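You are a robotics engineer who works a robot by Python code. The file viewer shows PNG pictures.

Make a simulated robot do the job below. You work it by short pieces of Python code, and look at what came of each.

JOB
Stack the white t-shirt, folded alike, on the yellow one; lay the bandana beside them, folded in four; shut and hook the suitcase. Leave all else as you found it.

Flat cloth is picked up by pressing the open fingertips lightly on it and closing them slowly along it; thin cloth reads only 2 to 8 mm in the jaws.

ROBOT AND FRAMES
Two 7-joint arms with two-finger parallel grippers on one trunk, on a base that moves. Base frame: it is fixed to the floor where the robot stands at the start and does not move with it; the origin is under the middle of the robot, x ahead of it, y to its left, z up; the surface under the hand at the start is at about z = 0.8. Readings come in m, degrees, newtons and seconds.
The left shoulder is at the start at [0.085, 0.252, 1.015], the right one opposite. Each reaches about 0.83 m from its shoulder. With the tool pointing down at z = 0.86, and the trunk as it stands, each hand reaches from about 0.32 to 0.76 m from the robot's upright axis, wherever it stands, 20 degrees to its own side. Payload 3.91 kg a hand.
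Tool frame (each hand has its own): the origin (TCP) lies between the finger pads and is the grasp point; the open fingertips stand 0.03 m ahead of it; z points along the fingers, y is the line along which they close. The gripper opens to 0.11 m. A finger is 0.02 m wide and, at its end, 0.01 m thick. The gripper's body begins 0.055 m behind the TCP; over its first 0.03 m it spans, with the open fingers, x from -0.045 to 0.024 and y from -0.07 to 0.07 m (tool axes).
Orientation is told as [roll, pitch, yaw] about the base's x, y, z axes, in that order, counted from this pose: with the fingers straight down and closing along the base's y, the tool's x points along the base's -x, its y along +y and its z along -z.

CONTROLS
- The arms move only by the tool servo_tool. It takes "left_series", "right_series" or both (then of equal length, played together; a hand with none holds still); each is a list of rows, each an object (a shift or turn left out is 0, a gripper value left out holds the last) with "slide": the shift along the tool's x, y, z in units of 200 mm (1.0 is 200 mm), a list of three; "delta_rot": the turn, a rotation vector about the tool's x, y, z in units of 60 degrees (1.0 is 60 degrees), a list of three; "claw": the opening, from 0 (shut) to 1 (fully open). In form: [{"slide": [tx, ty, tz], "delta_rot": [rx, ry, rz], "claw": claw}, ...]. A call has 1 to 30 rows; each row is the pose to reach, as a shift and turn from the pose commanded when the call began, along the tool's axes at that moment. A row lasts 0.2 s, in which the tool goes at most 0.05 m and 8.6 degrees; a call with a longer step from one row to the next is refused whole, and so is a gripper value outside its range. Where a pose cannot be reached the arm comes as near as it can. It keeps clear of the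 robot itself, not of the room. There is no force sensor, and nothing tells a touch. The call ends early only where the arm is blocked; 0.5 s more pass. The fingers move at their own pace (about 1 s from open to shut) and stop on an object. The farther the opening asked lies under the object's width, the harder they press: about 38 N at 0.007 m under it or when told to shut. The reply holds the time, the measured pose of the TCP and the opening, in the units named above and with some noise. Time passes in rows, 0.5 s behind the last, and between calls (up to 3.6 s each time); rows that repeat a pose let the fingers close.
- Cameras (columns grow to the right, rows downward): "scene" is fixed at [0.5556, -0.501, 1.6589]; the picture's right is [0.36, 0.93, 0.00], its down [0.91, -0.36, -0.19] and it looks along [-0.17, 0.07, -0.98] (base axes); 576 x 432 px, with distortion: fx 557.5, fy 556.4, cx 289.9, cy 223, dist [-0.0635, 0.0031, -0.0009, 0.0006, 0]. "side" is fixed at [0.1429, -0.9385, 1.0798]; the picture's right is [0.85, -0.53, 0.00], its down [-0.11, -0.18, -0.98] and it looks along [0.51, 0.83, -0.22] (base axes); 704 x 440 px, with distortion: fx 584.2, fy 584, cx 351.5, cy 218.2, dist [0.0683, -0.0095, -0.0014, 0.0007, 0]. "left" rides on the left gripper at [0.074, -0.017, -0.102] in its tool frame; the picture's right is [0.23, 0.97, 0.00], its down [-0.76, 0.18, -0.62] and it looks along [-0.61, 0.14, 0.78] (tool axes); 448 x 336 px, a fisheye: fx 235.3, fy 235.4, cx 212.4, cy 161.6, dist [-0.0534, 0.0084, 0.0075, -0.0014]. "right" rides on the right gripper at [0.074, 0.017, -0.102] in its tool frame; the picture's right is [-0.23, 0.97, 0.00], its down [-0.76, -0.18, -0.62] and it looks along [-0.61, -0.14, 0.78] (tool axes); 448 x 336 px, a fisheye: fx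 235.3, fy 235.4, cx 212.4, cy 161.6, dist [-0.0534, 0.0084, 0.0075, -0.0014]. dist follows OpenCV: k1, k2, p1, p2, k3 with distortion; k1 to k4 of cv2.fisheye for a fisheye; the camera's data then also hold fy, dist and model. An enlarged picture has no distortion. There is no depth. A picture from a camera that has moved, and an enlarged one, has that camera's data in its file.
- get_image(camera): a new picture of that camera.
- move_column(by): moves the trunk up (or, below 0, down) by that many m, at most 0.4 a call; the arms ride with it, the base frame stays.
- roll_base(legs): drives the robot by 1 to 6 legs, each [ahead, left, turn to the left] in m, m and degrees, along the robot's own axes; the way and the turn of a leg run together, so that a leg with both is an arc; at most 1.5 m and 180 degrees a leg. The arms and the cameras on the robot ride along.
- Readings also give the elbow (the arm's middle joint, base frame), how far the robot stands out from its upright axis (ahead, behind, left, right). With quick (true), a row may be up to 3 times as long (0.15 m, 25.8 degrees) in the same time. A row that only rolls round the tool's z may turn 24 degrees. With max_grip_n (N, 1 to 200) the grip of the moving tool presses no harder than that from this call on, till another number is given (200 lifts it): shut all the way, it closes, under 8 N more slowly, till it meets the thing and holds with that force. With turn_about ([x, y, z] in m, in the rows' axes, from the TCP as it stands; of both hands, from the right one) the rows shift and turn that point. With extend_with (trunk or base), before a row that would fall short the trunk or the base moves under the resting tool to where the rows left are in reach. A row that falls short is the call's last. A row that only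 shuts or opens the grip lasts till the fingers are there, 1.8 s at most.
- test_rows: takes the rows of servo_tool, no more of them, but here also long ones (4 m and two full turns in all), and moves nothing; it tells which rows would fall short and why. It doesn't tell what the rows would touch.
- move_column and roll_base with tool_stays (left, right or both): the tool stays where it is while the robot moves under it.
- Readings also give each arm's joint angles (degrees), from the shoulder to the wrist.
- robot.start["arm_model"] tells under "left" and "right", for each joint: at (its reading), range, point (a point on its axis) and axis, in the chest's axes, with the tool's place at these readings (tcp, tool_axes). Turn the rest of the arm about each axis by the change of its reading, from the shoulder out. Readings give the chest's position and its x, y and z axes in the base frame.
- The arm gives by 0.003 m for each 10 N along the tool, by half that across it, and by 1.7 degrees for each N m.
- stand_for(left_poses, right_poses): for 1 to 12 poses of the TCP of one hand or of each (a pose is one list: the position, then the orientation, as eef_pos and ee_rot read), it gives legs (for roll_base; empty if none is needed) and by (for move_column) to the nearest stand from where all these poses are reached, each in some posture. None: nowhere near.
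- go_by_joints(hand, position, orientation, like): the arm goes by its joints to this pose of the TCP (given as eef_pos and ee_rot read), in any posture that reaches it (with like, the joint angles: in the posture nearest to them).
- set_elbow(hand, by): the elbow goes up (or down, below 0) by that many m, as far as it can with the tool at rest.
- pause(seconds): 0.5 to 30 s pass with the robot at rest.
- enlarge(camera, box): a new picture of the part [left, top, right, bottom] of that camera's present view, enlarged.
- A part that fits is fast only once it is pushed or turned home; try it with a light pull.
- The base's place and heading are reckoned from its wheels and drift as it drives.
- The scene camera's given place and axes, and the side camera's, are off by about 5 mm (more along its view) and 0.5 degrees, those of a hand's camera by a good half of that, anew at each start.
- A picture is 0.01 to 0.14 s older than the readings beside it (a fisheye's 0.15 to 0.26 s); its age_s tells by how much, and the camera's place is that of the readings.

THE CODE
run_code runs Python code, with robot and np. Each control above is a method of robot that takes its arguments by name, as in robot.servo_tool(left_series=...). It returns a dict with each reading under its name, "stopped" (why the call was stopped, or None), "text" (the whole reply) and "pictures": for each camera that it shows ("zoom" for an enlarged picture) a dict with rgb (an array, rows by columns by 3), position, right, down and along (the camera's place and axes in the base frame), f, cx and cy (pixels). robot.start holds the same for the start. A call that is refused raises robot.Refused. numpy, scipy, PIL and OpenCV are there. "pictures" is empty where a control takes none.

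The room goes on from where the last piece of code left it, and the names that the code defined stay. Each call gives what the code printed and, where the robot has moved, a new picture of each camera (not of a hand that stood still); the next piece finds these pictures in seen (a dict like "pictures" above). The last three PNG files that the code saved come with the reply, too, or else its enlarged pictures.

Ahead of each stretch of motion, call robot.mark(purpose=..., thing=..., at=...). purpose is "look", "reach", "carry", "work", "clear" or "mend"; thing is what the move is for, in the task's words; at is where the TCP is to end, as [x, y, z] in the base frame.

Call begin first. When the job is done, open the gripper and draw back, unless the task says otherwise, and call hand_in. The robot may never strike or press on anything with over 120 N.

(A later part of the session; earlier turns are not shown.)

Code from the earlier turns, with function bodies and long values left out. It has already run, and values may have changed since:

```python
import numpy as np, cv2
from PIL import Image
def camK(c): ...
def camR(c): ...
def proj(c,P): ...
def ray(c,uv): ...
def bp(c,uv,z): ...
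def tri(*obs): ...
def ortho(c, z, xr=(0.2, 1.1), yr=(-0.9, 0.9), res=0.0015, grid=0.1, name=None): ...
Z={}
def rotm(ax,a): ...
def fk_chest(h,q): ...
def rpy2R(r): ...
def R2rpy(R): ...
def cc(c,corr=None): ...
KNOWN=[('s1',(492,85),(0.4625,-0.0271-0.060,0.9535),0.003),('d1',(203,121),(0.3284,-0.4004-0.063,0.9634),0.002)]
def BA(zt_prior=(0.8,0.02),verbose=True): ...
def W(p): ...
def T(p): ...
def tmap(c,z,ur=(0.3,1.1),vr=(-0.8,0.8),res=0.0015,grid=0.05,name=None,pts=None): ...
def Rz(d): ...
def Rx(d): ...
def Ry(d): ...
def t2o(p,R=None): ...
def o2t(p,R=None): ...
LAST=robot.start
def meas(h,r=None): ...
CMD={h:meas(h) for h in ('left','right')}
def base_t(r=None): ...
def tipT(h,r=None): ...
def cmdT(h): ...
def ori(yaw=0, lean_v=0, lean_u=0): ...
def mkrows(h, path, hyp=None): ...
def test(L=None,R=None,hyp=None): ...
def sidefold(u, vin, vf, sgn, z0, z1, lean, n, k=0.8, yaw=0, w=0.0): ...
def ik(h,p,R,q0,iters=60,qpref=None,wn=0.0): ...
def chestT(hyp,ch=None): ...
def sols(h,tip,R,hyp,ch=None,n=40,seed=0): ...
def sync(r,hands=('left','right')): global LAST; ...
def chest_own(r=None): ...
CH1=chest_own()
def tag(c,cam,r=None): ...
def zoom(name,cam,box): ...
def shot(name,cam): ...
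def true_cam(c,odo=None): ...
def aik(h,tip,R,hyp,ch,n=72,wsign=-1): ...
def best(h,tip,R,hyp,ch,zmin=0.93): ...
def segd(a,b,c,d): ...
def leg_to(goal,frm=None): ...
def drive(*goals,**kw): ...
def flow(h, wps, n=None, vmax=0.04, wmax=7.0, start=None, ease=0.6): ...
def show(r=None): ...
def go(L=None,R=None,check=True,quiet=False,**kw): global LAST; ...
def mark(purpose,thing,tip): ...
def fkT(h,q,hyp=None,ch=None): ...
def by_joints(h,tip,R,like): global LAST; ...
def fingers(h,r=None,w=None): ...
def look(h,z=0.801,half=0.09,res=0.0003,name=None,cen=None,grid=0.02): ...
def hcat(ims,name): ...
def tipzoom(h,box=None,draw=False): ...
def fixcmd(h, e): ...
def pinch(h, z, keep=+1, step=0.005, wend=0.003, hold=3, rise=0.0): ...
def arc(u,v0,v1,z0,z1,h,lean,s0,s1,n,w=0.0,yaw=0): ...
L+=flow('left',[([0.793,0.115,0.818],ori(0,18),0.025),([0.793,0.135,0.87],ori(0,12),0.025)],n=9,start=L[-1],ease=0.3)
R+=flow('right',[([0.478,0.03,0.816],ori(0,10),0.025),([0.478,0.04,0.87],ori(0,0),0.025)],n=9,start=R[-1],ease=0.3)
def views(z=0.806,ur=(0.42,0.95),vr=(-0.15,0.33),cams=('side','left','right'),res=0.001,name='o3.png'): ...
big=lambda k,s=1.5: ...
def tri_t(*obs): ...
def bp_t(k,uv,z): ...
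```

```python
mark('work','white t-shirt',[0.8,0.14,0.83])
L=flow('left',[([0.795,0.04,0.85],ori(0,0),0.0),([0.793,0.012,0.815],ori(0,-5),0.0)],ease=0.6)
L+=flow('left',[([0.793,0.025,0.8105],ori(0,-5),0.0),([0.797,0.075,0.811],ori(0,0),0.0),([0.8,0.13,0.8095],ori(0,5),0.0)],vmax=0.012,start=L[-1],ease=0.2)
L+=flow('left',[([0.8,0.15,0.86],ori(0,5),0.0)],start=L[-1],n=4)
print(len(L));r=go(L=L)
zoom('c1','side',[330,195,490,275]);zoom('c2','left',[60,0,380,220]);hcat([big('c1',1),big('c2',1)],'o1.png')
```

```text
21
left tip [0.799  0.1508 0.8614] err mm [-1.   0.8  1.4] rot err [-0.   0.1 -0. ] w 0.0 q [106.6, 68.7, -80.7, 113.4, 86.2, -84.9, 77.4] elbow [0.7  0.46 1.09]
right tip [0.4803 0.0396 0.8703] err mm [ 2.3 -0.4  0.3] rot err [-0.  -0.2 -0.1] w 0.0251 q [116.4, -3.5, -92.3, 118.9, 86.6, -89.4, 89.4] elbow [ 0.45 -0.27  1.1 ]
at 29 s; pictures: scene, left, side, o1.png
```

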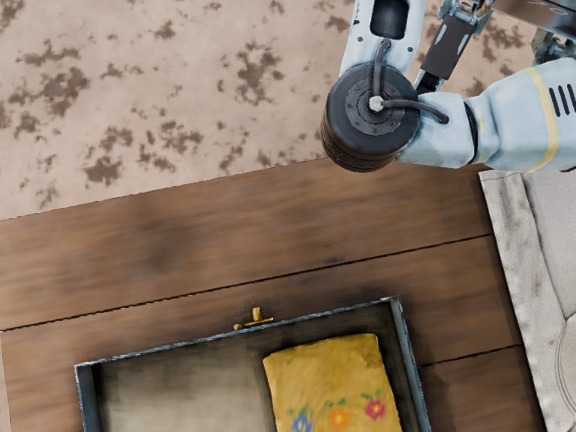

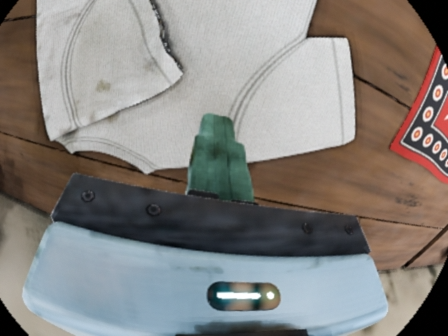

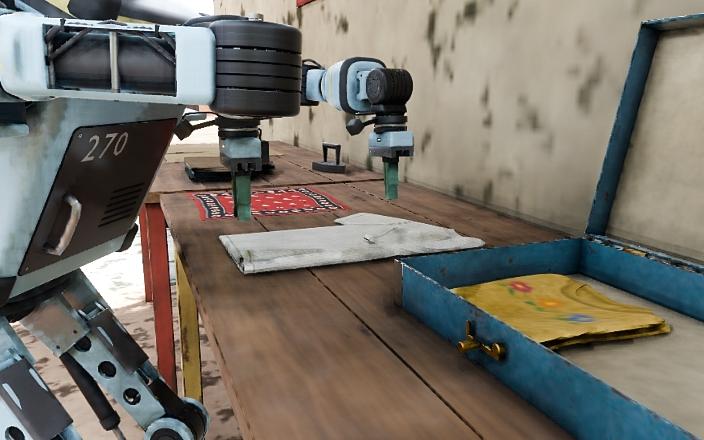

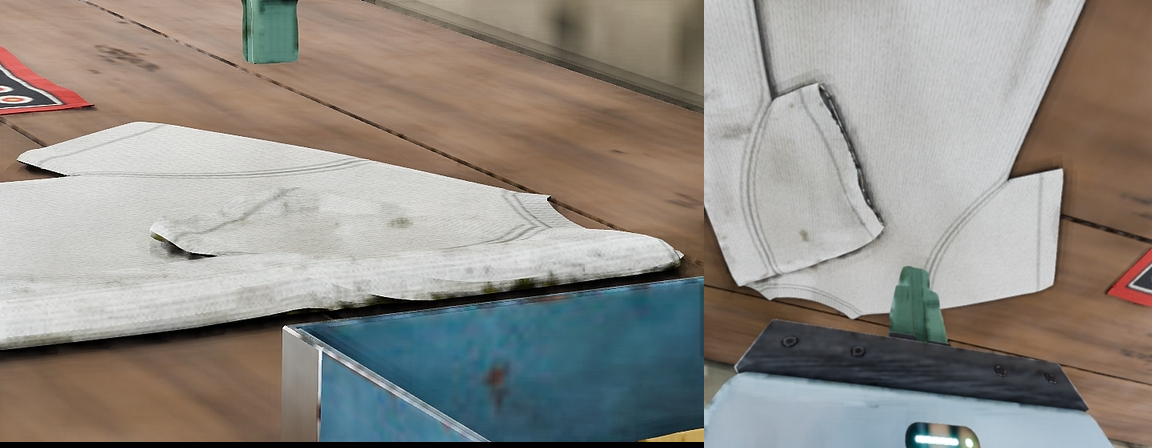

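```python
for hyp in ([0.22,0.24,-33],[0.22,0.27,-33],[0.22,0.29,-33],[0.22,0.27,-38]):
    hyp=np.array(hyp)
    print(hyp,[round(best(h,p,R,hyp,CH1)[0]) for h,p,R in(('left',[0.795,0.275,0.8],ori()),('left',[0.795,0.0,0.815],ori(0,-25)),('left',[0.795,-0.06,0.815],ori(0,0)),('right',[0.478,0.18,0.8],ori()),('right',[0.478,0.1,0.815],ori(0,-25)))])
    Lp=[([0.795,0.275,0.85],ori(),0.035),([0.795,0.275,0.8],ori(),0.035)]+arc(0.795,0.258,0.005,0.803,0.815,0.1,-25,0,1,8)+[([0.795,-0.06,0.815],ori(),0.02)]
    Rp=[([0.478,0.18,0.85],ori(),0.035),([0.478,0.18,0.8],ori(),0.035)]+arc(0.478,0.163,0.1,0.803,0.815,0.02,-25,0,1,8)+[([0.478,0.04,0.815],ori(0,-10),0.02)]
    print(test(Lp,Rp,hyp))
```

```text
[  0.22   0.24 -33.  ] [33, 0, 14, 17, 20]
every row is in reach
[  0.22   0.27 -33.  ] [36, -99, 3, 22, 20]
left hand would fall short: row 10, 11 (row 10: the arm is stretched; short by 0.037 m and 1.0 degrees; another posture of the arm reaches the last pose; with extend_with the robot looks for a place from which the rows are in reach)
[  0.22   0.29 -33.  ] [38, -99, -99, 25, 20]
left hand would fall short: row 9, 10, 11 (row 9: the arm is stretched; short by 0.022 m and 1.0 degrees; the last pose is in reach with the trunk moved by -0.05 m; with extend_with the robot looks for a place from which the rows are in reach)
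[  0.22   0.27 -38.  ] [31, -99, 14, 18, 24]
every row is in reach
at 29 s; pictures: scene, side
```

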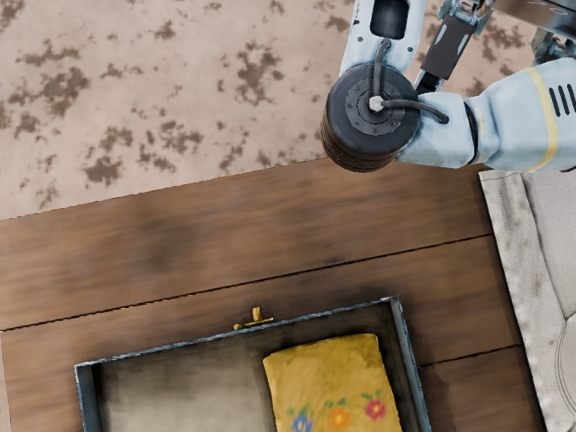

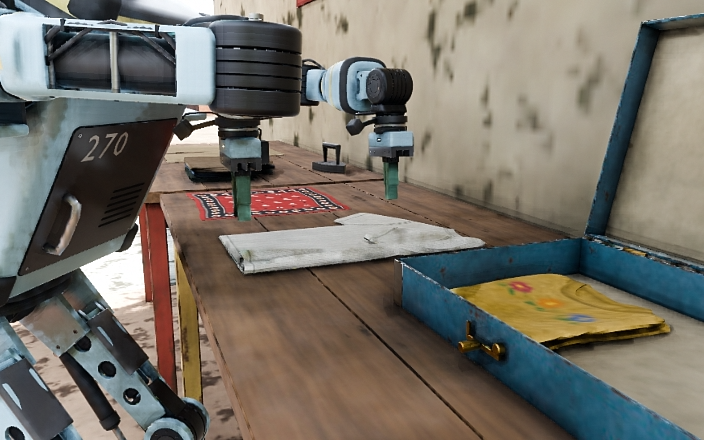

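```python
def drive(*goals,**kw):
    global LAST
    b0=np.array(LAST['robot x, y, heading']);legs=[];b=base_t()
    for g in goals: legs.append(leg_to(g,b));b=np.array(g,float)
    r=robot.roll_base(legs=legs,**kw);LAST=r;b1=np.array(r['robot x, y, heading'])
    A=Rz(b1[2]-b0[2]);st=kw.get('tool_stays')
    for h in('left','right'):
        if st in(h,'both'): continue
        p,R=CMD[h];CMD[h]=(A@(p-np.r_[b0[:2],0])+np.r_[b1[:2],0],A@R)
    print(r['stopped'],[x for x in r['text'].split('\n') if x.split(':')[0] not in r],'base',base_t());show();return r
mark('reach','white t-shirt',[0.795,0.275,0.8])
r=drive([0.222,0.24,-35])
views(z=0.804,vr=(-0.1,0.38))
```

```text
None [] base [  0.2176   0.2412 -35.2   ]
left tip [0.7971 0.2558 0.8612] err mm [3.6 6.8 1.2] rot err [-0.3  0.1  0.3] w 0.0 q [106.6, 68.6, -80.7, 113.4, 86.3, -84.8, 77.5] elbow [0.71 0.57 1.09]
right tip [0.4742 0.1552 0.8699] err mm [ 6.9  3.2 -0.1] rot err [-0.2 -0.2  0.3] w 0.0251 q [116.4, -3.6, -92.3, 119.0, 86.6, -89.4, 89.5] elbow [ 0.43 -0.15  1.1 ]
at 30 s; pictures: scene, right, left, side, o3.png
```

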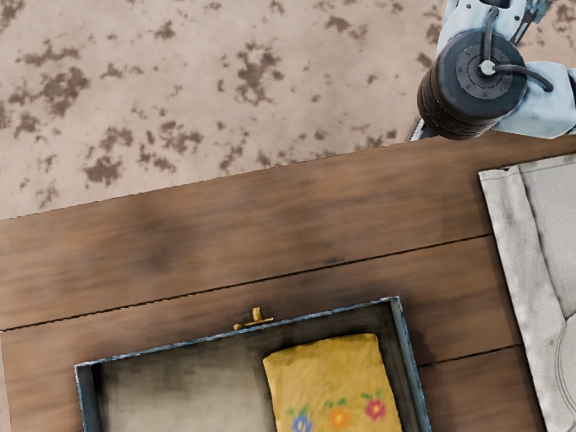

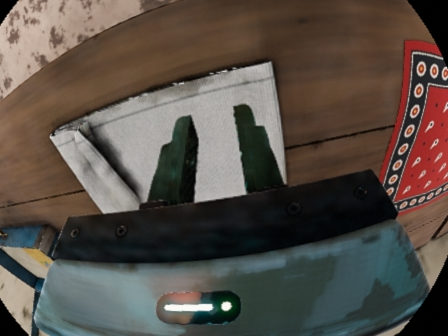

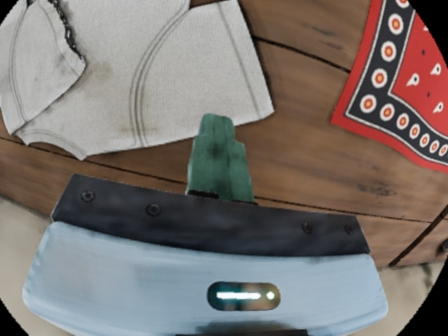

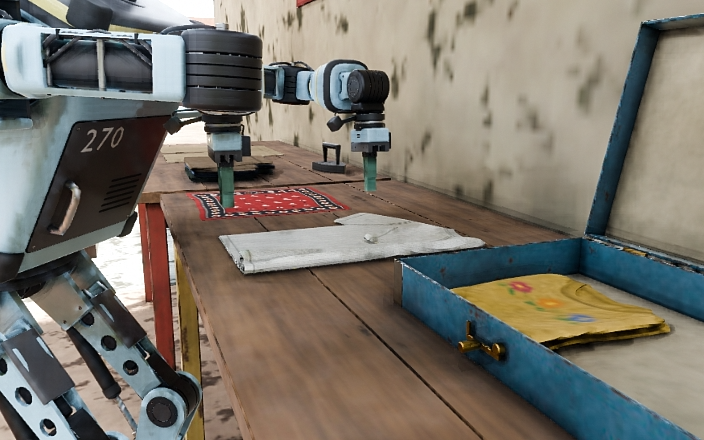

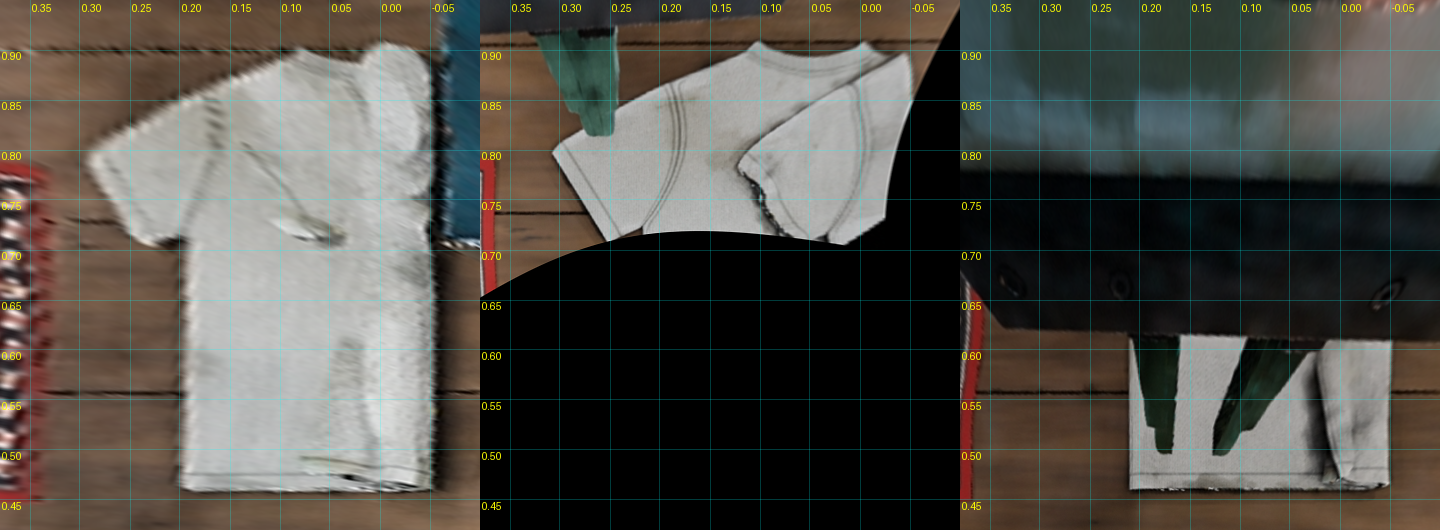

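```python
sync(LAST)
for h,d in(('left',0.0031),('right',0.0013)):
    p,R=meas(h,robot.start);tip=p+0.03*R[:,2];c=cc(Z[h+'0'])
    KNOWN.append((h+'0',proj(c,tip+d*c['right']),tuple(tip),0.0005))
PT,ZT=BA(zt_prior=(0.7995,0.0007))
for n,p in PT.items(): print(n,T(p))
views(z=0.8035,vr=(-0.1,0.38),cams=('left','right'),res=0.0008)
```

```text
cost 4.602155425313647 n 107 max 1.3376570564453216 zt 0.7993844428560857 0.0006858175507767554
scene [-0.2502  0.0525  0.3181] [ 0.0007  0.0014 -0.0008]
side [-0.1507 -0.1844  0.0837] [-0.0013  0.0008 -0.0013]
left [ 0.0717 -0.0291  0.0884] [-0.0029 -0.0006 -0.0032]
right [-0.114  -0.0351 -0.0186] [-0.0005  0.0009 -0.    ]
A [ 0.4619 -0.1283  0.8022]
B [0.4624 0.2026 0.8039]
C [ 0.6275 -0.2303  0.859 ]
D [ 0.7083 -0.1649  0.8037]
E [ 0.6029 -0.4356  0.8286]
F [0.4511 0.3613 0.8014]
G [0.7917 0.3529 0.8015]
H [0.7105 0.2443 0.804 ]
I [0.718  0.2025 0.8034]
J [ 0.5624 -0.1304  0.8006]
K [0.5613 0.2112 0.8011]
L [ 0.6353 -0.7004  0.8594]
M [0.4531 0.6955 0.8014]
at 30 s; pictures: o3.png
```

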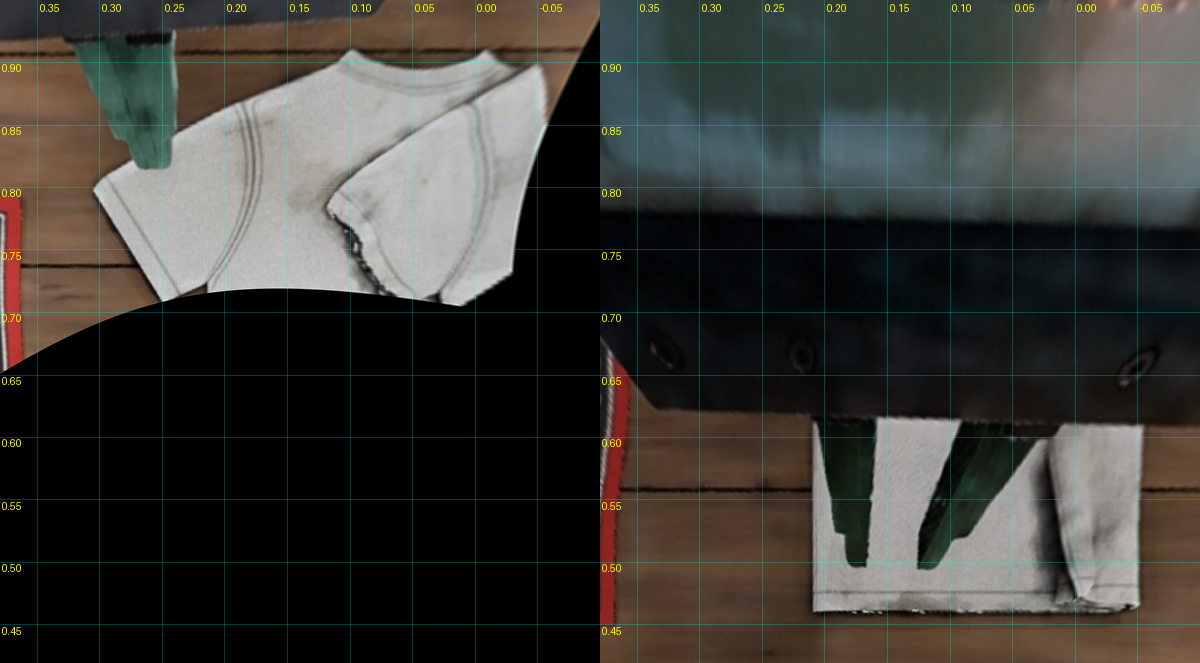

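```python
L=flow('left',[([0.795,0.2725,0.82],ori(),0.035),([0.795,0.2725,0.8005],ori(),0.035)],n=8,ease=1.0)
R=flow('right',[([0.476,0.1835,0.82],ori(),0.035),([0.476,0.1835,0.8005],ori(),0.035)],n=8,ease=1.0)
r=go(L,R)
a=[tipzoom('left'),tipzoom('right')];hcat(a,'o1.png')
```

```text
left tip [0.7952 0.2703 0.8023] err mm [ 0.2 -2.2  1.8] rot err [ 0.2  0.2 -0.3] w 0.0348 q [100.9, 67.2, -83.8, 111.5, 79.9, -82.9, 79.4] elbow [0.71 0.56 1.07]
right tip [0.4755 0.1817 0.8028] err mm [-0.5 -1.8  2.3] rot err [-0.  -0.2 -0. ] w 0.0354 q [110.1, -8.8, -100.9, 113.5, 78.1, -84.9, 88.5] elbow [ 0.44 -0.12  1.06]
at 32 s; pictures: scene, right, left, side, o1.png
```

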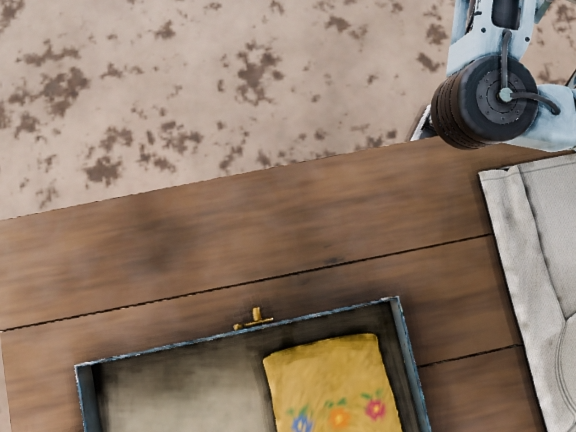

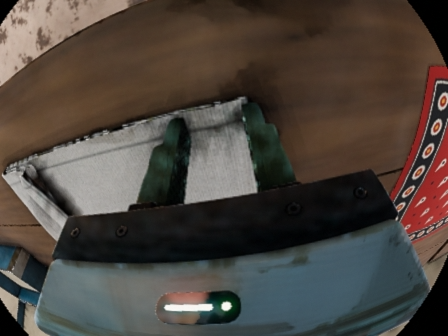

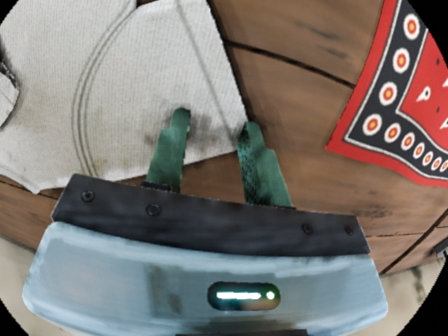

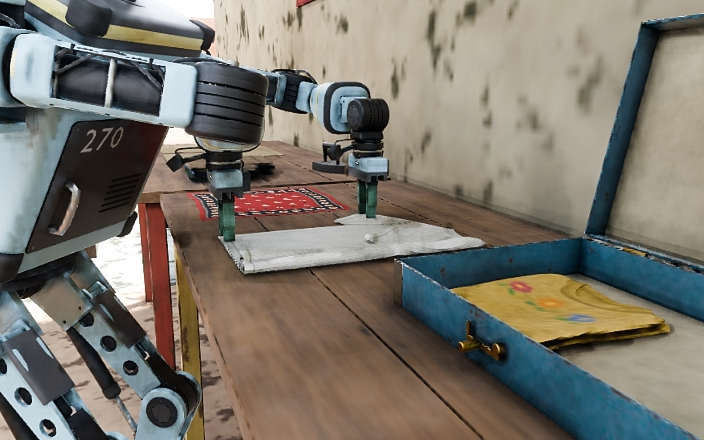

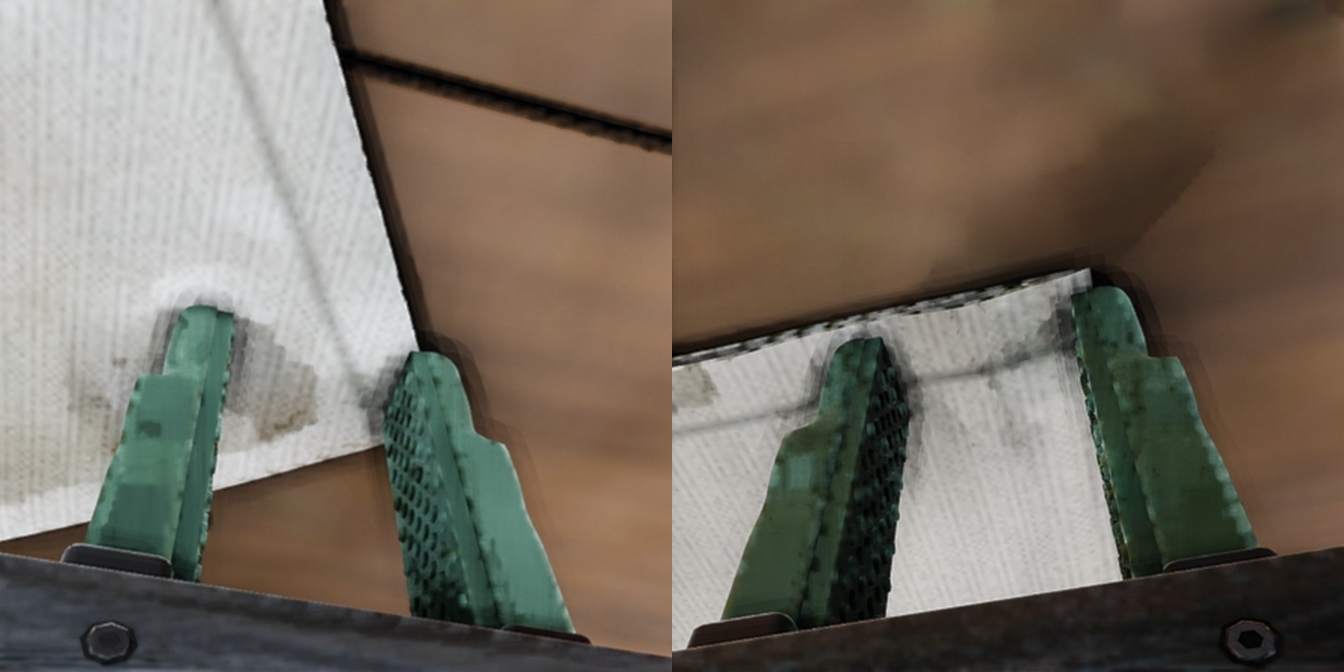

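```python
views(z=0.8035,vr=(-0.1,0.38),cams=('left','right'),res=0.0008)
mark('work','white t-shirt',[0.795,0.258,0.8])
r=go(pinch('left',0.8005,keep=-1,hold=2),pinch('right',0.8005,keep=-1,hold=2))
hcat([tipzoom('left'),tipzoom('right')],'o2.png')
```

```text
left tip [0.7949 0.2548 0.8017] err mm [-0.1 -3.2  1.2] rot err [0.1 0.  0.1] w 0.0029 q [100.9, 64.6, -83.5, 110.4, 79.5, -83.7, 81.1] elbow [0.72 0.55 1.06]
right tip [0.4744 0.1678 0.8028] err mm [-1.6 -1.2  2.3] rot err [ 0.  -0.3  0.1] w 0.004 q [110.3, -6.3, -100.9, 115.0, 77.9, -84.7, 87.5] elbow [ 0.43 -0.14  1.06]
at 34 s; pictures: scene, right, left, side, o3.png, o2.png
```

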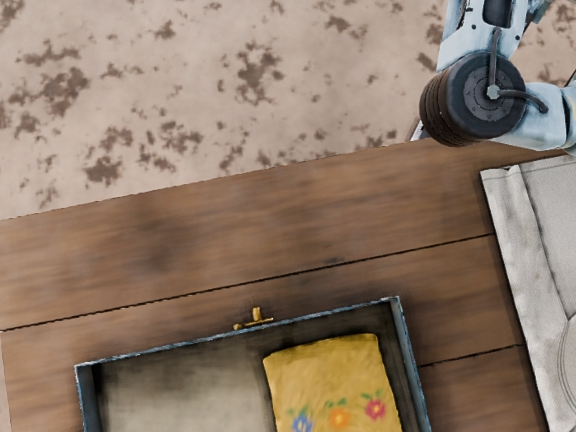

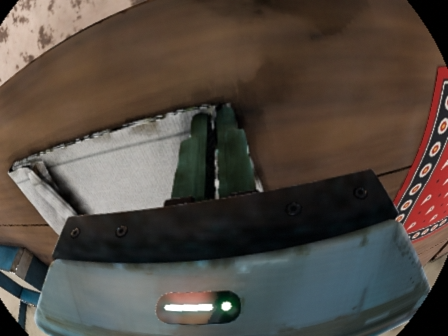

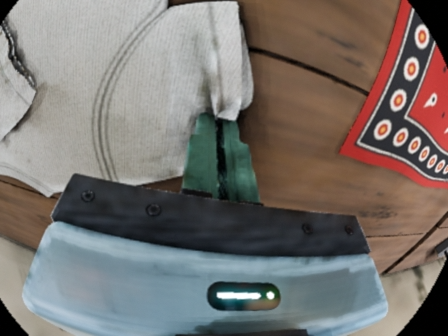

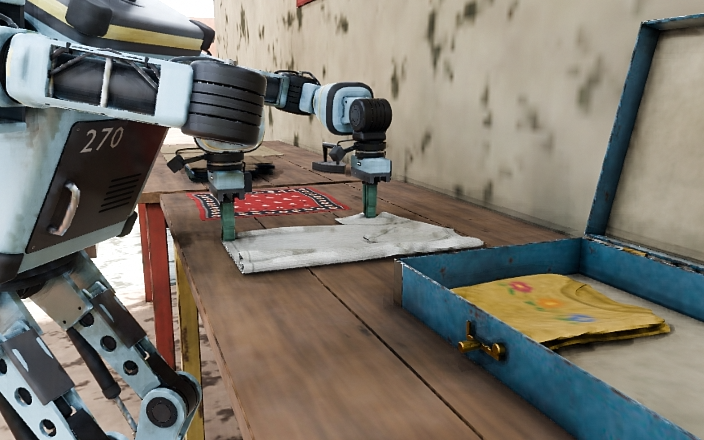

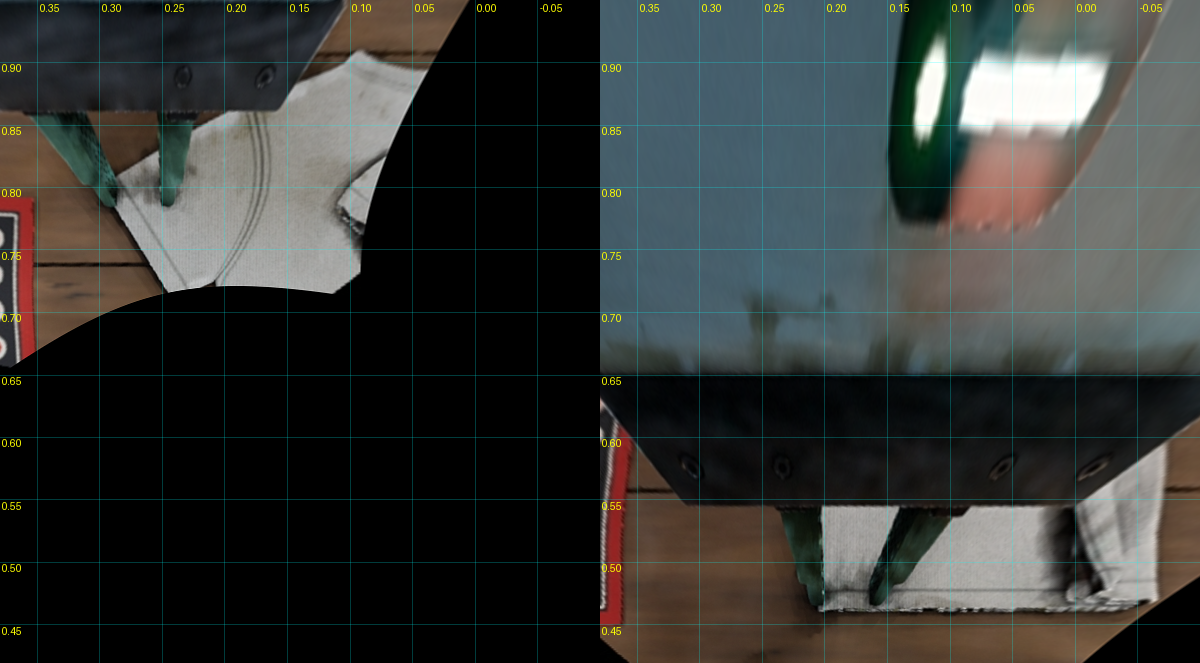

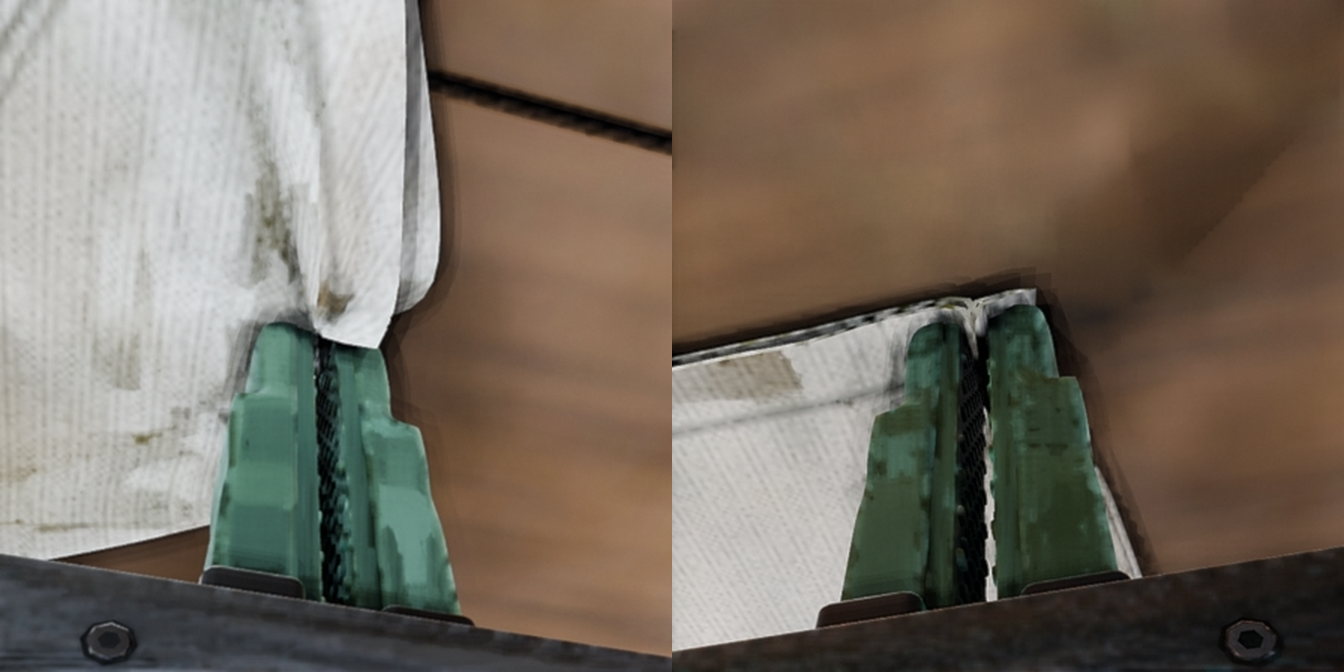

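```python
mark('work','white t-shirt',[0.795,0.025,0.821])
AL=dict(u=0.795,v0=0.258,v1=0.025,z0=0.803,z1=0.821,h=0.095,lean=-28)
AR=dict(u=0.476,v0=0.169,v1=0.107,z0=0.803,z1=0.815,h=0.021,lean=-32)
r=go(arc(**AL,s0=0,s1=1,n=14),arc(**AR,s0=0,s1=1,n=14))
zoom('a','side',[200,130,520,330]);Image.fromarray(Z['a']['rgb']).save('o1.png')
hcat([tipzoom('left',[60,20,380,220]),tipzoom('right',[60,20,380,220])],'o2.png')
views(z=0.807,vr=(-0.1,0.25),cams=('left','right'),res=0.0008)
```

```text
left tip [0.7942 0.0221 0.8212] err mm [-0.8 -2.9  0.2] rot err [-0.1  0.1 -0.3] w 0.0028 q [114.7, 0.5, -105.9, 38.7, 91.6, -103.5, 72.4] elbow [0.68 0.2  1.08]
right tip [0.4756 0.1056 0.816 ] err mm [-0.4 -1.4  1. ] rot err [0.  0.  0.1] w 0.0036 q [99.5, 25.6, -91.7, 122.3, 86.1, -63.0, 57.9] elbow [ 0.31 -0.27  1.01]
at 38 s; pictures: scene, right, left, side, o1.png, o2.png, o3.png
```

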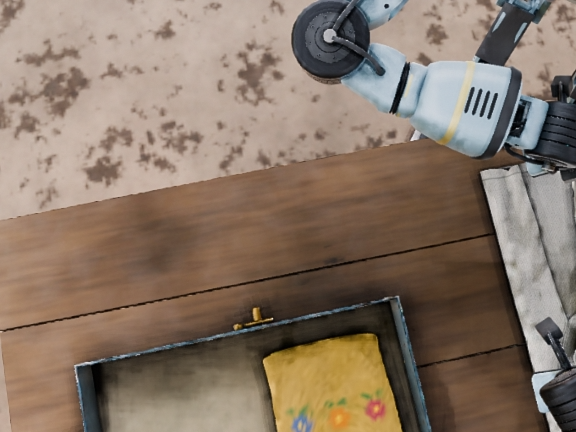

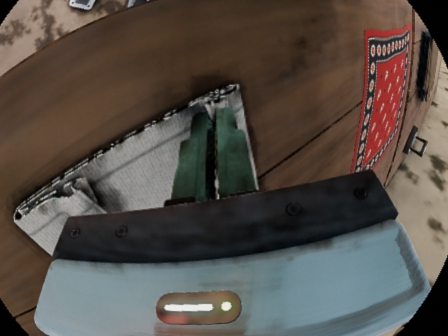

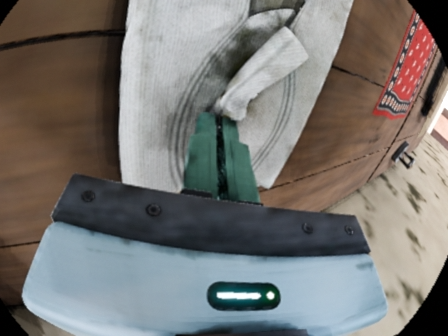

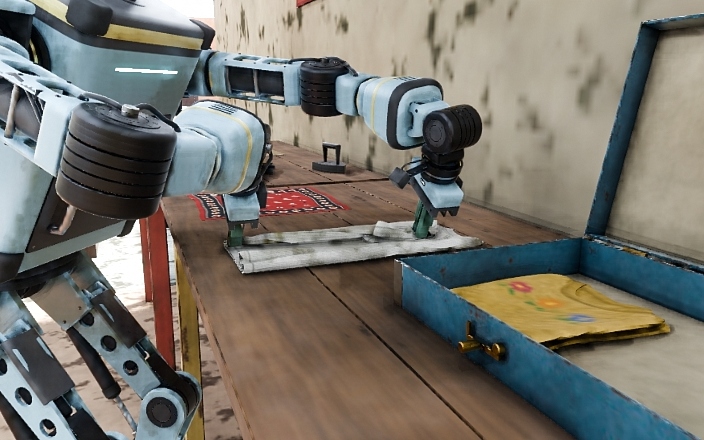

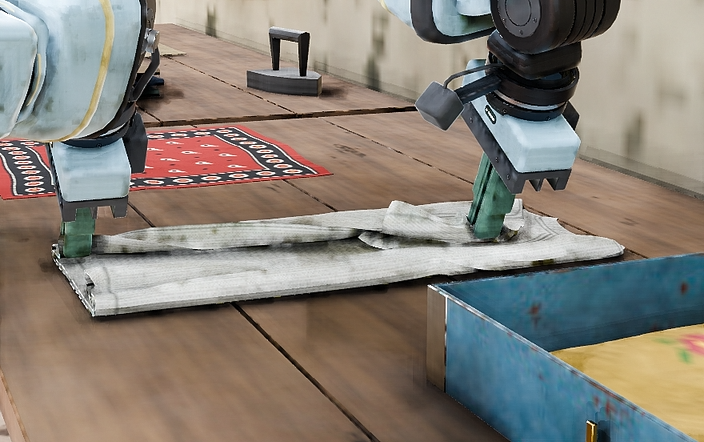

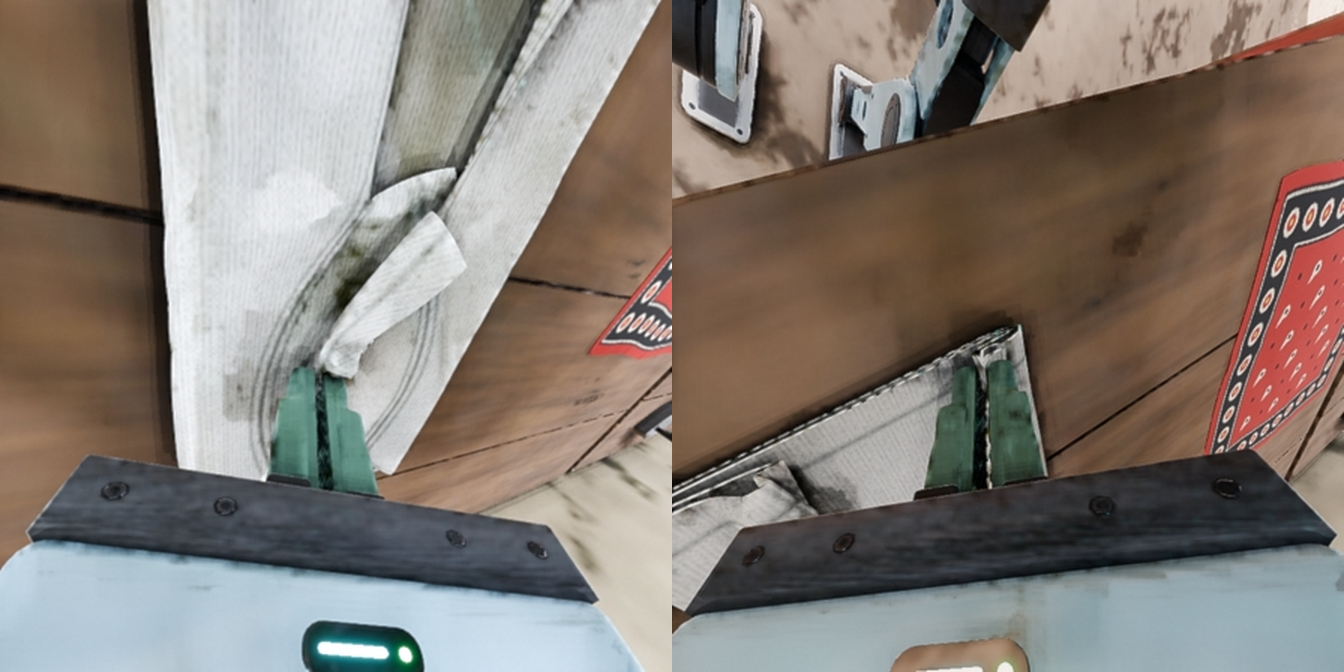

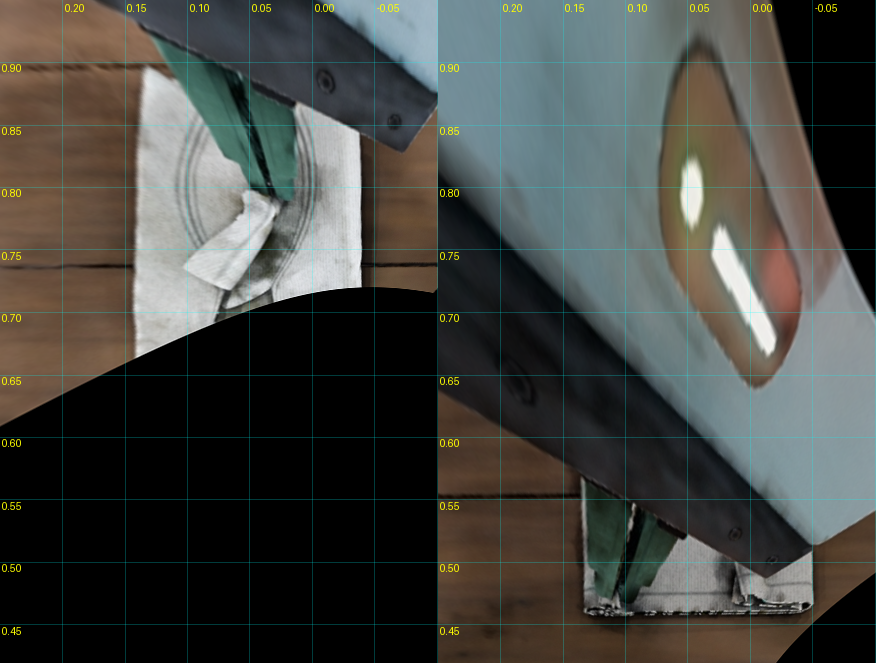

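```python
mark('clear','white t-shirt',[0.79,0.06,0.85])
L=flow('left',[([0.795,0.016,0.824],ori(0,-18),0.02)],n=3,ease=0)
L+=flow('left',[([0.795,0.012,0.84],ori(0,-10),0.02),([0.79,0.06,0.85],ori(0,0),0.0)],n=9,start=L[-1],ease=0.5)
R=flow('right',[([0.476,0.097,0.8145],ori(0,-16),0.022)],n=3,ease=0)
R+=flow('right',[([0.476,0.045,0.8135],ori(0,-8),0.022),([0.476,0.02,0.86],ori(0,0),0.022)],n=9,start=R[-1],ease=0.3)
r=go(L,R)
zoom('c1','side',[350,205,450,265]);zoom('c2','left',[110,0,290,150]);zoom('c3','right',[110,40,350,200]);zoom('c4','side',[205,225,305,285])
hcat([big('c1',1),big('c2',1)],'o1.png');hcat([big('c4',1),big('c3',1)],'o2.png')
```

```text
left tip [0.7877 0.0568 0.8487] err mm [-2.3 -3.2 -1.3] rot err [ 0.2  0.3 -0.1] w 0.0001 q [119.1, 31.8, -97.8, 85.3, 91.1, -82.6, 88.4] elbow [0.75 0.36 1.11]
right tip [0.4762 0.0185 0.8587] err mm [ 0.2 -1.5 -1.3] rot err [ 0.3 -0.  -0.1] w 0.0216 q [117.4, 20.4, -94.9, 125.5, 85.9, -86.2, 70.2] elbow [ 0.34 -0.26  1.1 ]
at 41 s; pictures: scene, right, left, side, o1.png, o2.png
```

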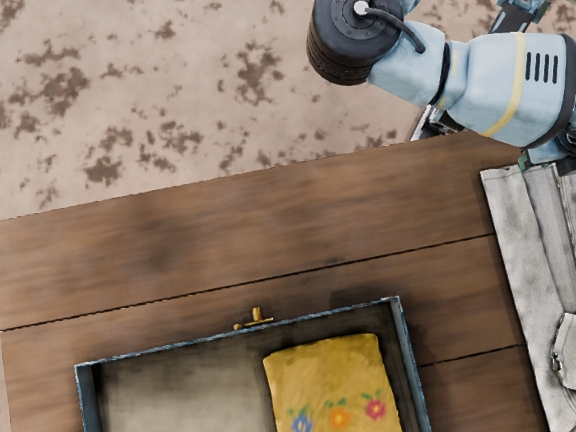

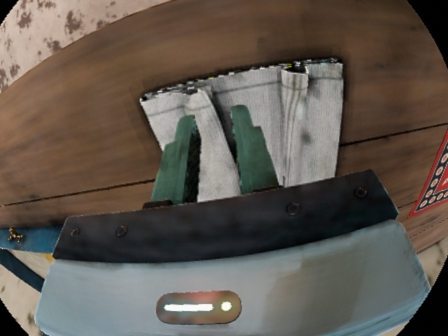

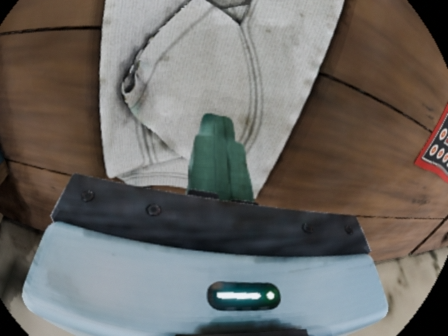

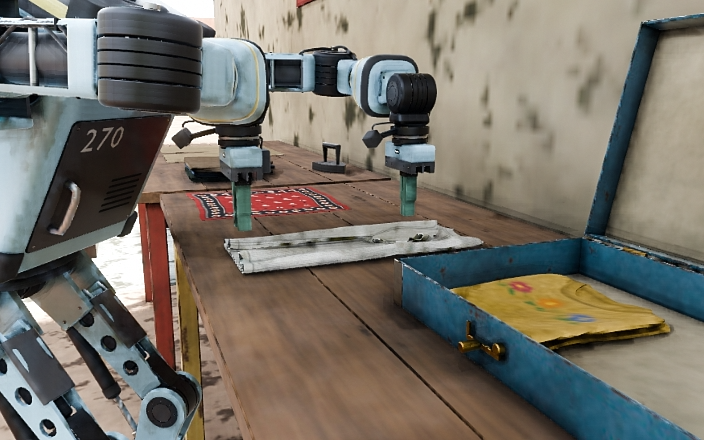

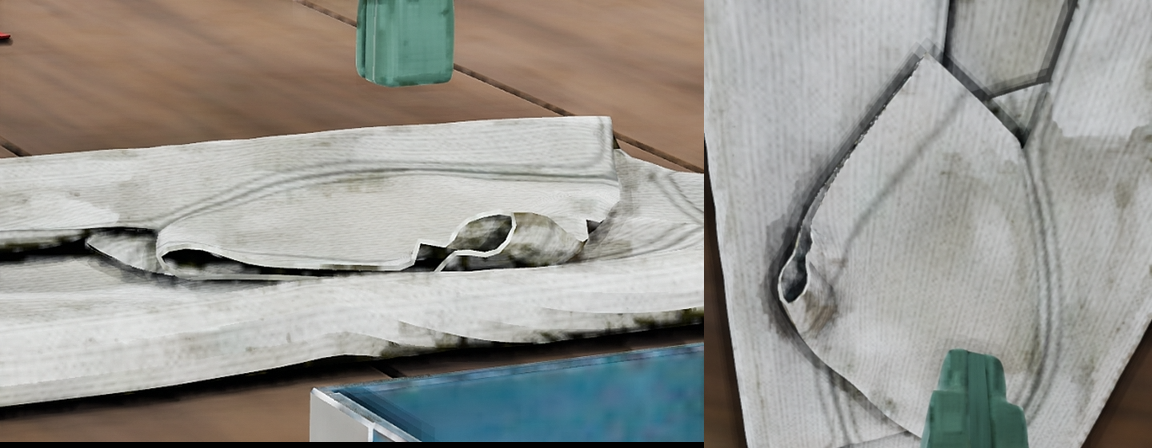

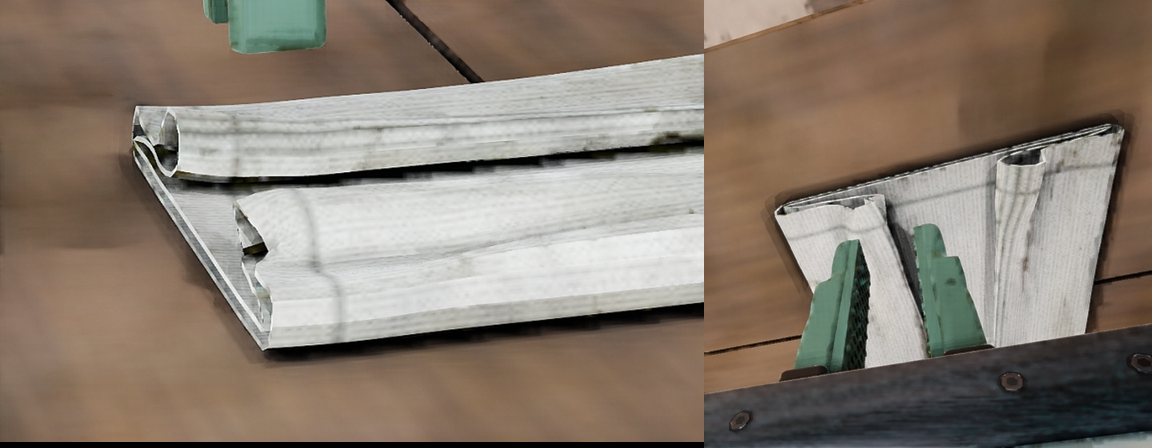

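```python
def oriF(h,lu=0,out=10):
    s=1 if h=='left' else -1
    return ori(-90*s,out*s,lu)
def arcu(h,v,u0,u1,z0,z1,hh,lean,s0,s1,n,w=0.0,out=10,lean0=0):
    P=[]
    for s in np.linspace(s0,s1,n+1)[1:]:
        a=np.pi*s
        P.append((np.array([(u0+u1)/2-(u1-u0)/2*np.cos(a),v,z0+(z1-z0)*s+hh*np.sin(a)]),oriF(h,lean0+(lean-lean0)*(3*s*s-2*s**3),out),w))
    return P
for u0 in(0.2,0.225,0.25):
  for lean in (0,12):
    hyp=np.array([u0,0.043,0])
    P={h:[([0.488,v,0.86],oriF(h),0.04),([0.488,v,0.803],oriF(h),0.04)]+arcu(h,v,0.504,0.86,0.805,0.83,0.14,lean,0,1,8)+[([0.91,v,0.83],oriF(h,-10),0.02)] for h,v in(('left',0.105),('right',-0.02))}
    print(u0,lean,[round(best('left',P['left'][i][0],P['left'][i][1],hyp,CH1)[0]) for i in(1,5,9,10)],best('left',*P['left'][1][:2],hyp,CH1)[1].round(0))
    print('  ',test(P['left'],P['right'],hyp))
```

```text
0.2 0 [5, 35, 14, 8] [ 81.  31. -76. 139.  61. -99.   9.]
   every row is in reach
0.2 12 [5, 36, -99, 8] [ 81.  31. -76. 139.  61. -99.   9.]
   left hand would fall short: row 10, 11 (row 10: the arm is stretched; short by 0.044 m and 0.0 degrees; another posture of the arm reaches the last pose; with extend_with the robot looks for a place from which the rows are in reach)
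right hand would fall short: row 10, 11 (row 10: the arm is stretched; short by 0.034 m and 0.0 degrees; another posture of the arm reaches the last pose; with extend_with the robot looks for a place from which the rows are in reach)
0.225 0 [1, 35, 26, 20] [ 84.  30. -82. 143.  61. -97.  16.]
   left hand would fall short: row 1 (row 1: joint 4 at its end (1 is at the shoulder); short by 0.006 m and 2.0 degrees; another posture of the arm reaches the last pose; with extend_with the robot looks for a place from which the rows are in reach)
right hand would fall short: row 1, 2 (row 1: joint 4 at its end (1 is at the shoulder); short by 0.011 m and 6.0 degrees; another posture of the arm reaches the last pose; with extend_with the robot looks for a place from which the rows are in reach)
0.225 12 [1, 35, 3, 20] [ 84.  30. -82. 143.  61. -97.  16.]
   left hand would fall short: row 1 (row 1: joint 4 at its end (1 is at the shoulder); short by 0.006 m and 2.0 degrees; another posture of the arm reaches the last pose; with extend_with the robot looks for a place from which the rows are in reach)
right hand would fall short: row 1, 2 (row 1: joint 4 at its end (1 is at the shoulder); short by 0.011 m and 6.0 degrees; another posture of the arm reaches the last pose; with extend_with the robot looks for a place from which the rows are in reach)
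Traceback (most recent call last):
  File "code37", line 15, in <module>
    print(u0,lean,[round(best('left',P['left'][i][0],P['left'][i][1],hyp,CH1)[0]) for i in(1,5,9,10)],best('left',*P['left'][1][:2],hyp,CH1)[1].round(0))
                                                                                                      ^^^^^^^^^^^^^^^^^^^^^^^^^^^^^^^^^^^^^^^^^^^^^^^
AttributeError: 'NoneType' object has no attribute 'round'
at 41 s; pictures: scene, side
```

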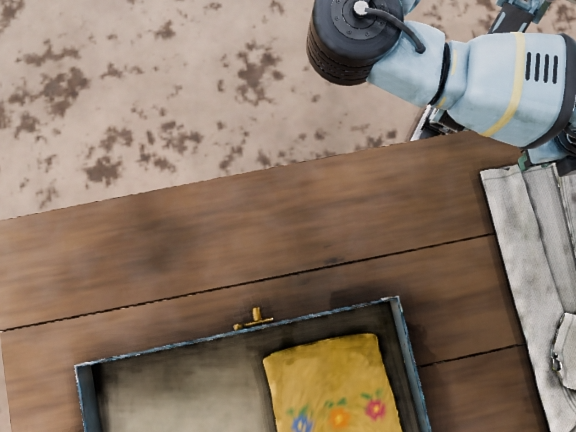

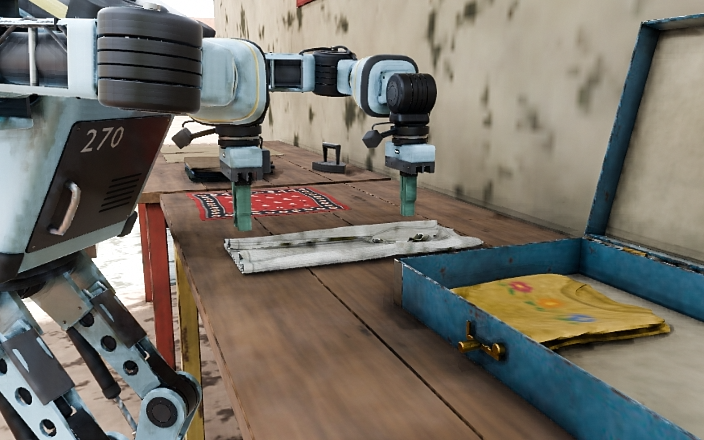

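```python
mark('reach','white t-shirt',[0.488,0.105,0.805])
r=drive([0.203,0.043,0]);sync(r)
L=flow('left',[([0.6,0.16,0.88],ori(-40,6),0.04),([0.495,0.108,0.85],oriF('left',0,9),0.04)],wmax=9)
R=flow('right',[([0.52,-0.03,0.865],ori(60,-6),0.04),([0.495,-0.02,0.85],oriF('right',0,9),0.04)],n=len(L))
print(len(L));r=go(L,R)
views(z=0.807,ur=(0.4,0.95),vr=(-0.1,0.2),cams=('scene','left','right'),res=0.0008)
```

```text
None [] base [0.2038 0.0464 0.8   ]
left tip [0.7754 0.2298 0.8486] err mm [ 2.1 -6.5 -1.4] rot err [ 0.1  0.4 -0. ] w 0.0001 q [119.1, 31.7, -97.8, 85.1, 91.2, -82.7, 88.2] elbow [0.57 0.45 1.11]
right tip [0.5444 0.0126 0.8585] err mm [ 1.6 -6.8 -1.5] rot err [ 0.2  0.3 -0.1] w 0.0216 q [117.3, 20.4, -94.9, 125.5, 85.9, -86.2, 70.2] elbow [ 0.6  -0.29  1.1 ]
19
left tip [0.4941 0.1067 0.8495] err mm [-0.9 -1.3 -0.5] rot err [ 0.2 -0.1 -0.1] w 0.0398 q [117.0, 29.2, -98.8, 140.0, 78.4, -76.7, 20.7] elbow [0.57 0.44 1.09]
right tip [ 0.4961 -0.0196  0.8503] err mm [1.1 0.4 0.3] rot err [ 0.   0.3 -0.3] w 0.0394 q [115.6, 31.3, -97.3, 141.3, 78.1, -78.1, 22.0] elbow [ 0.58 -0.35  1.09]
at 47 s; pictures: scene, right, left, side, o3.png
```

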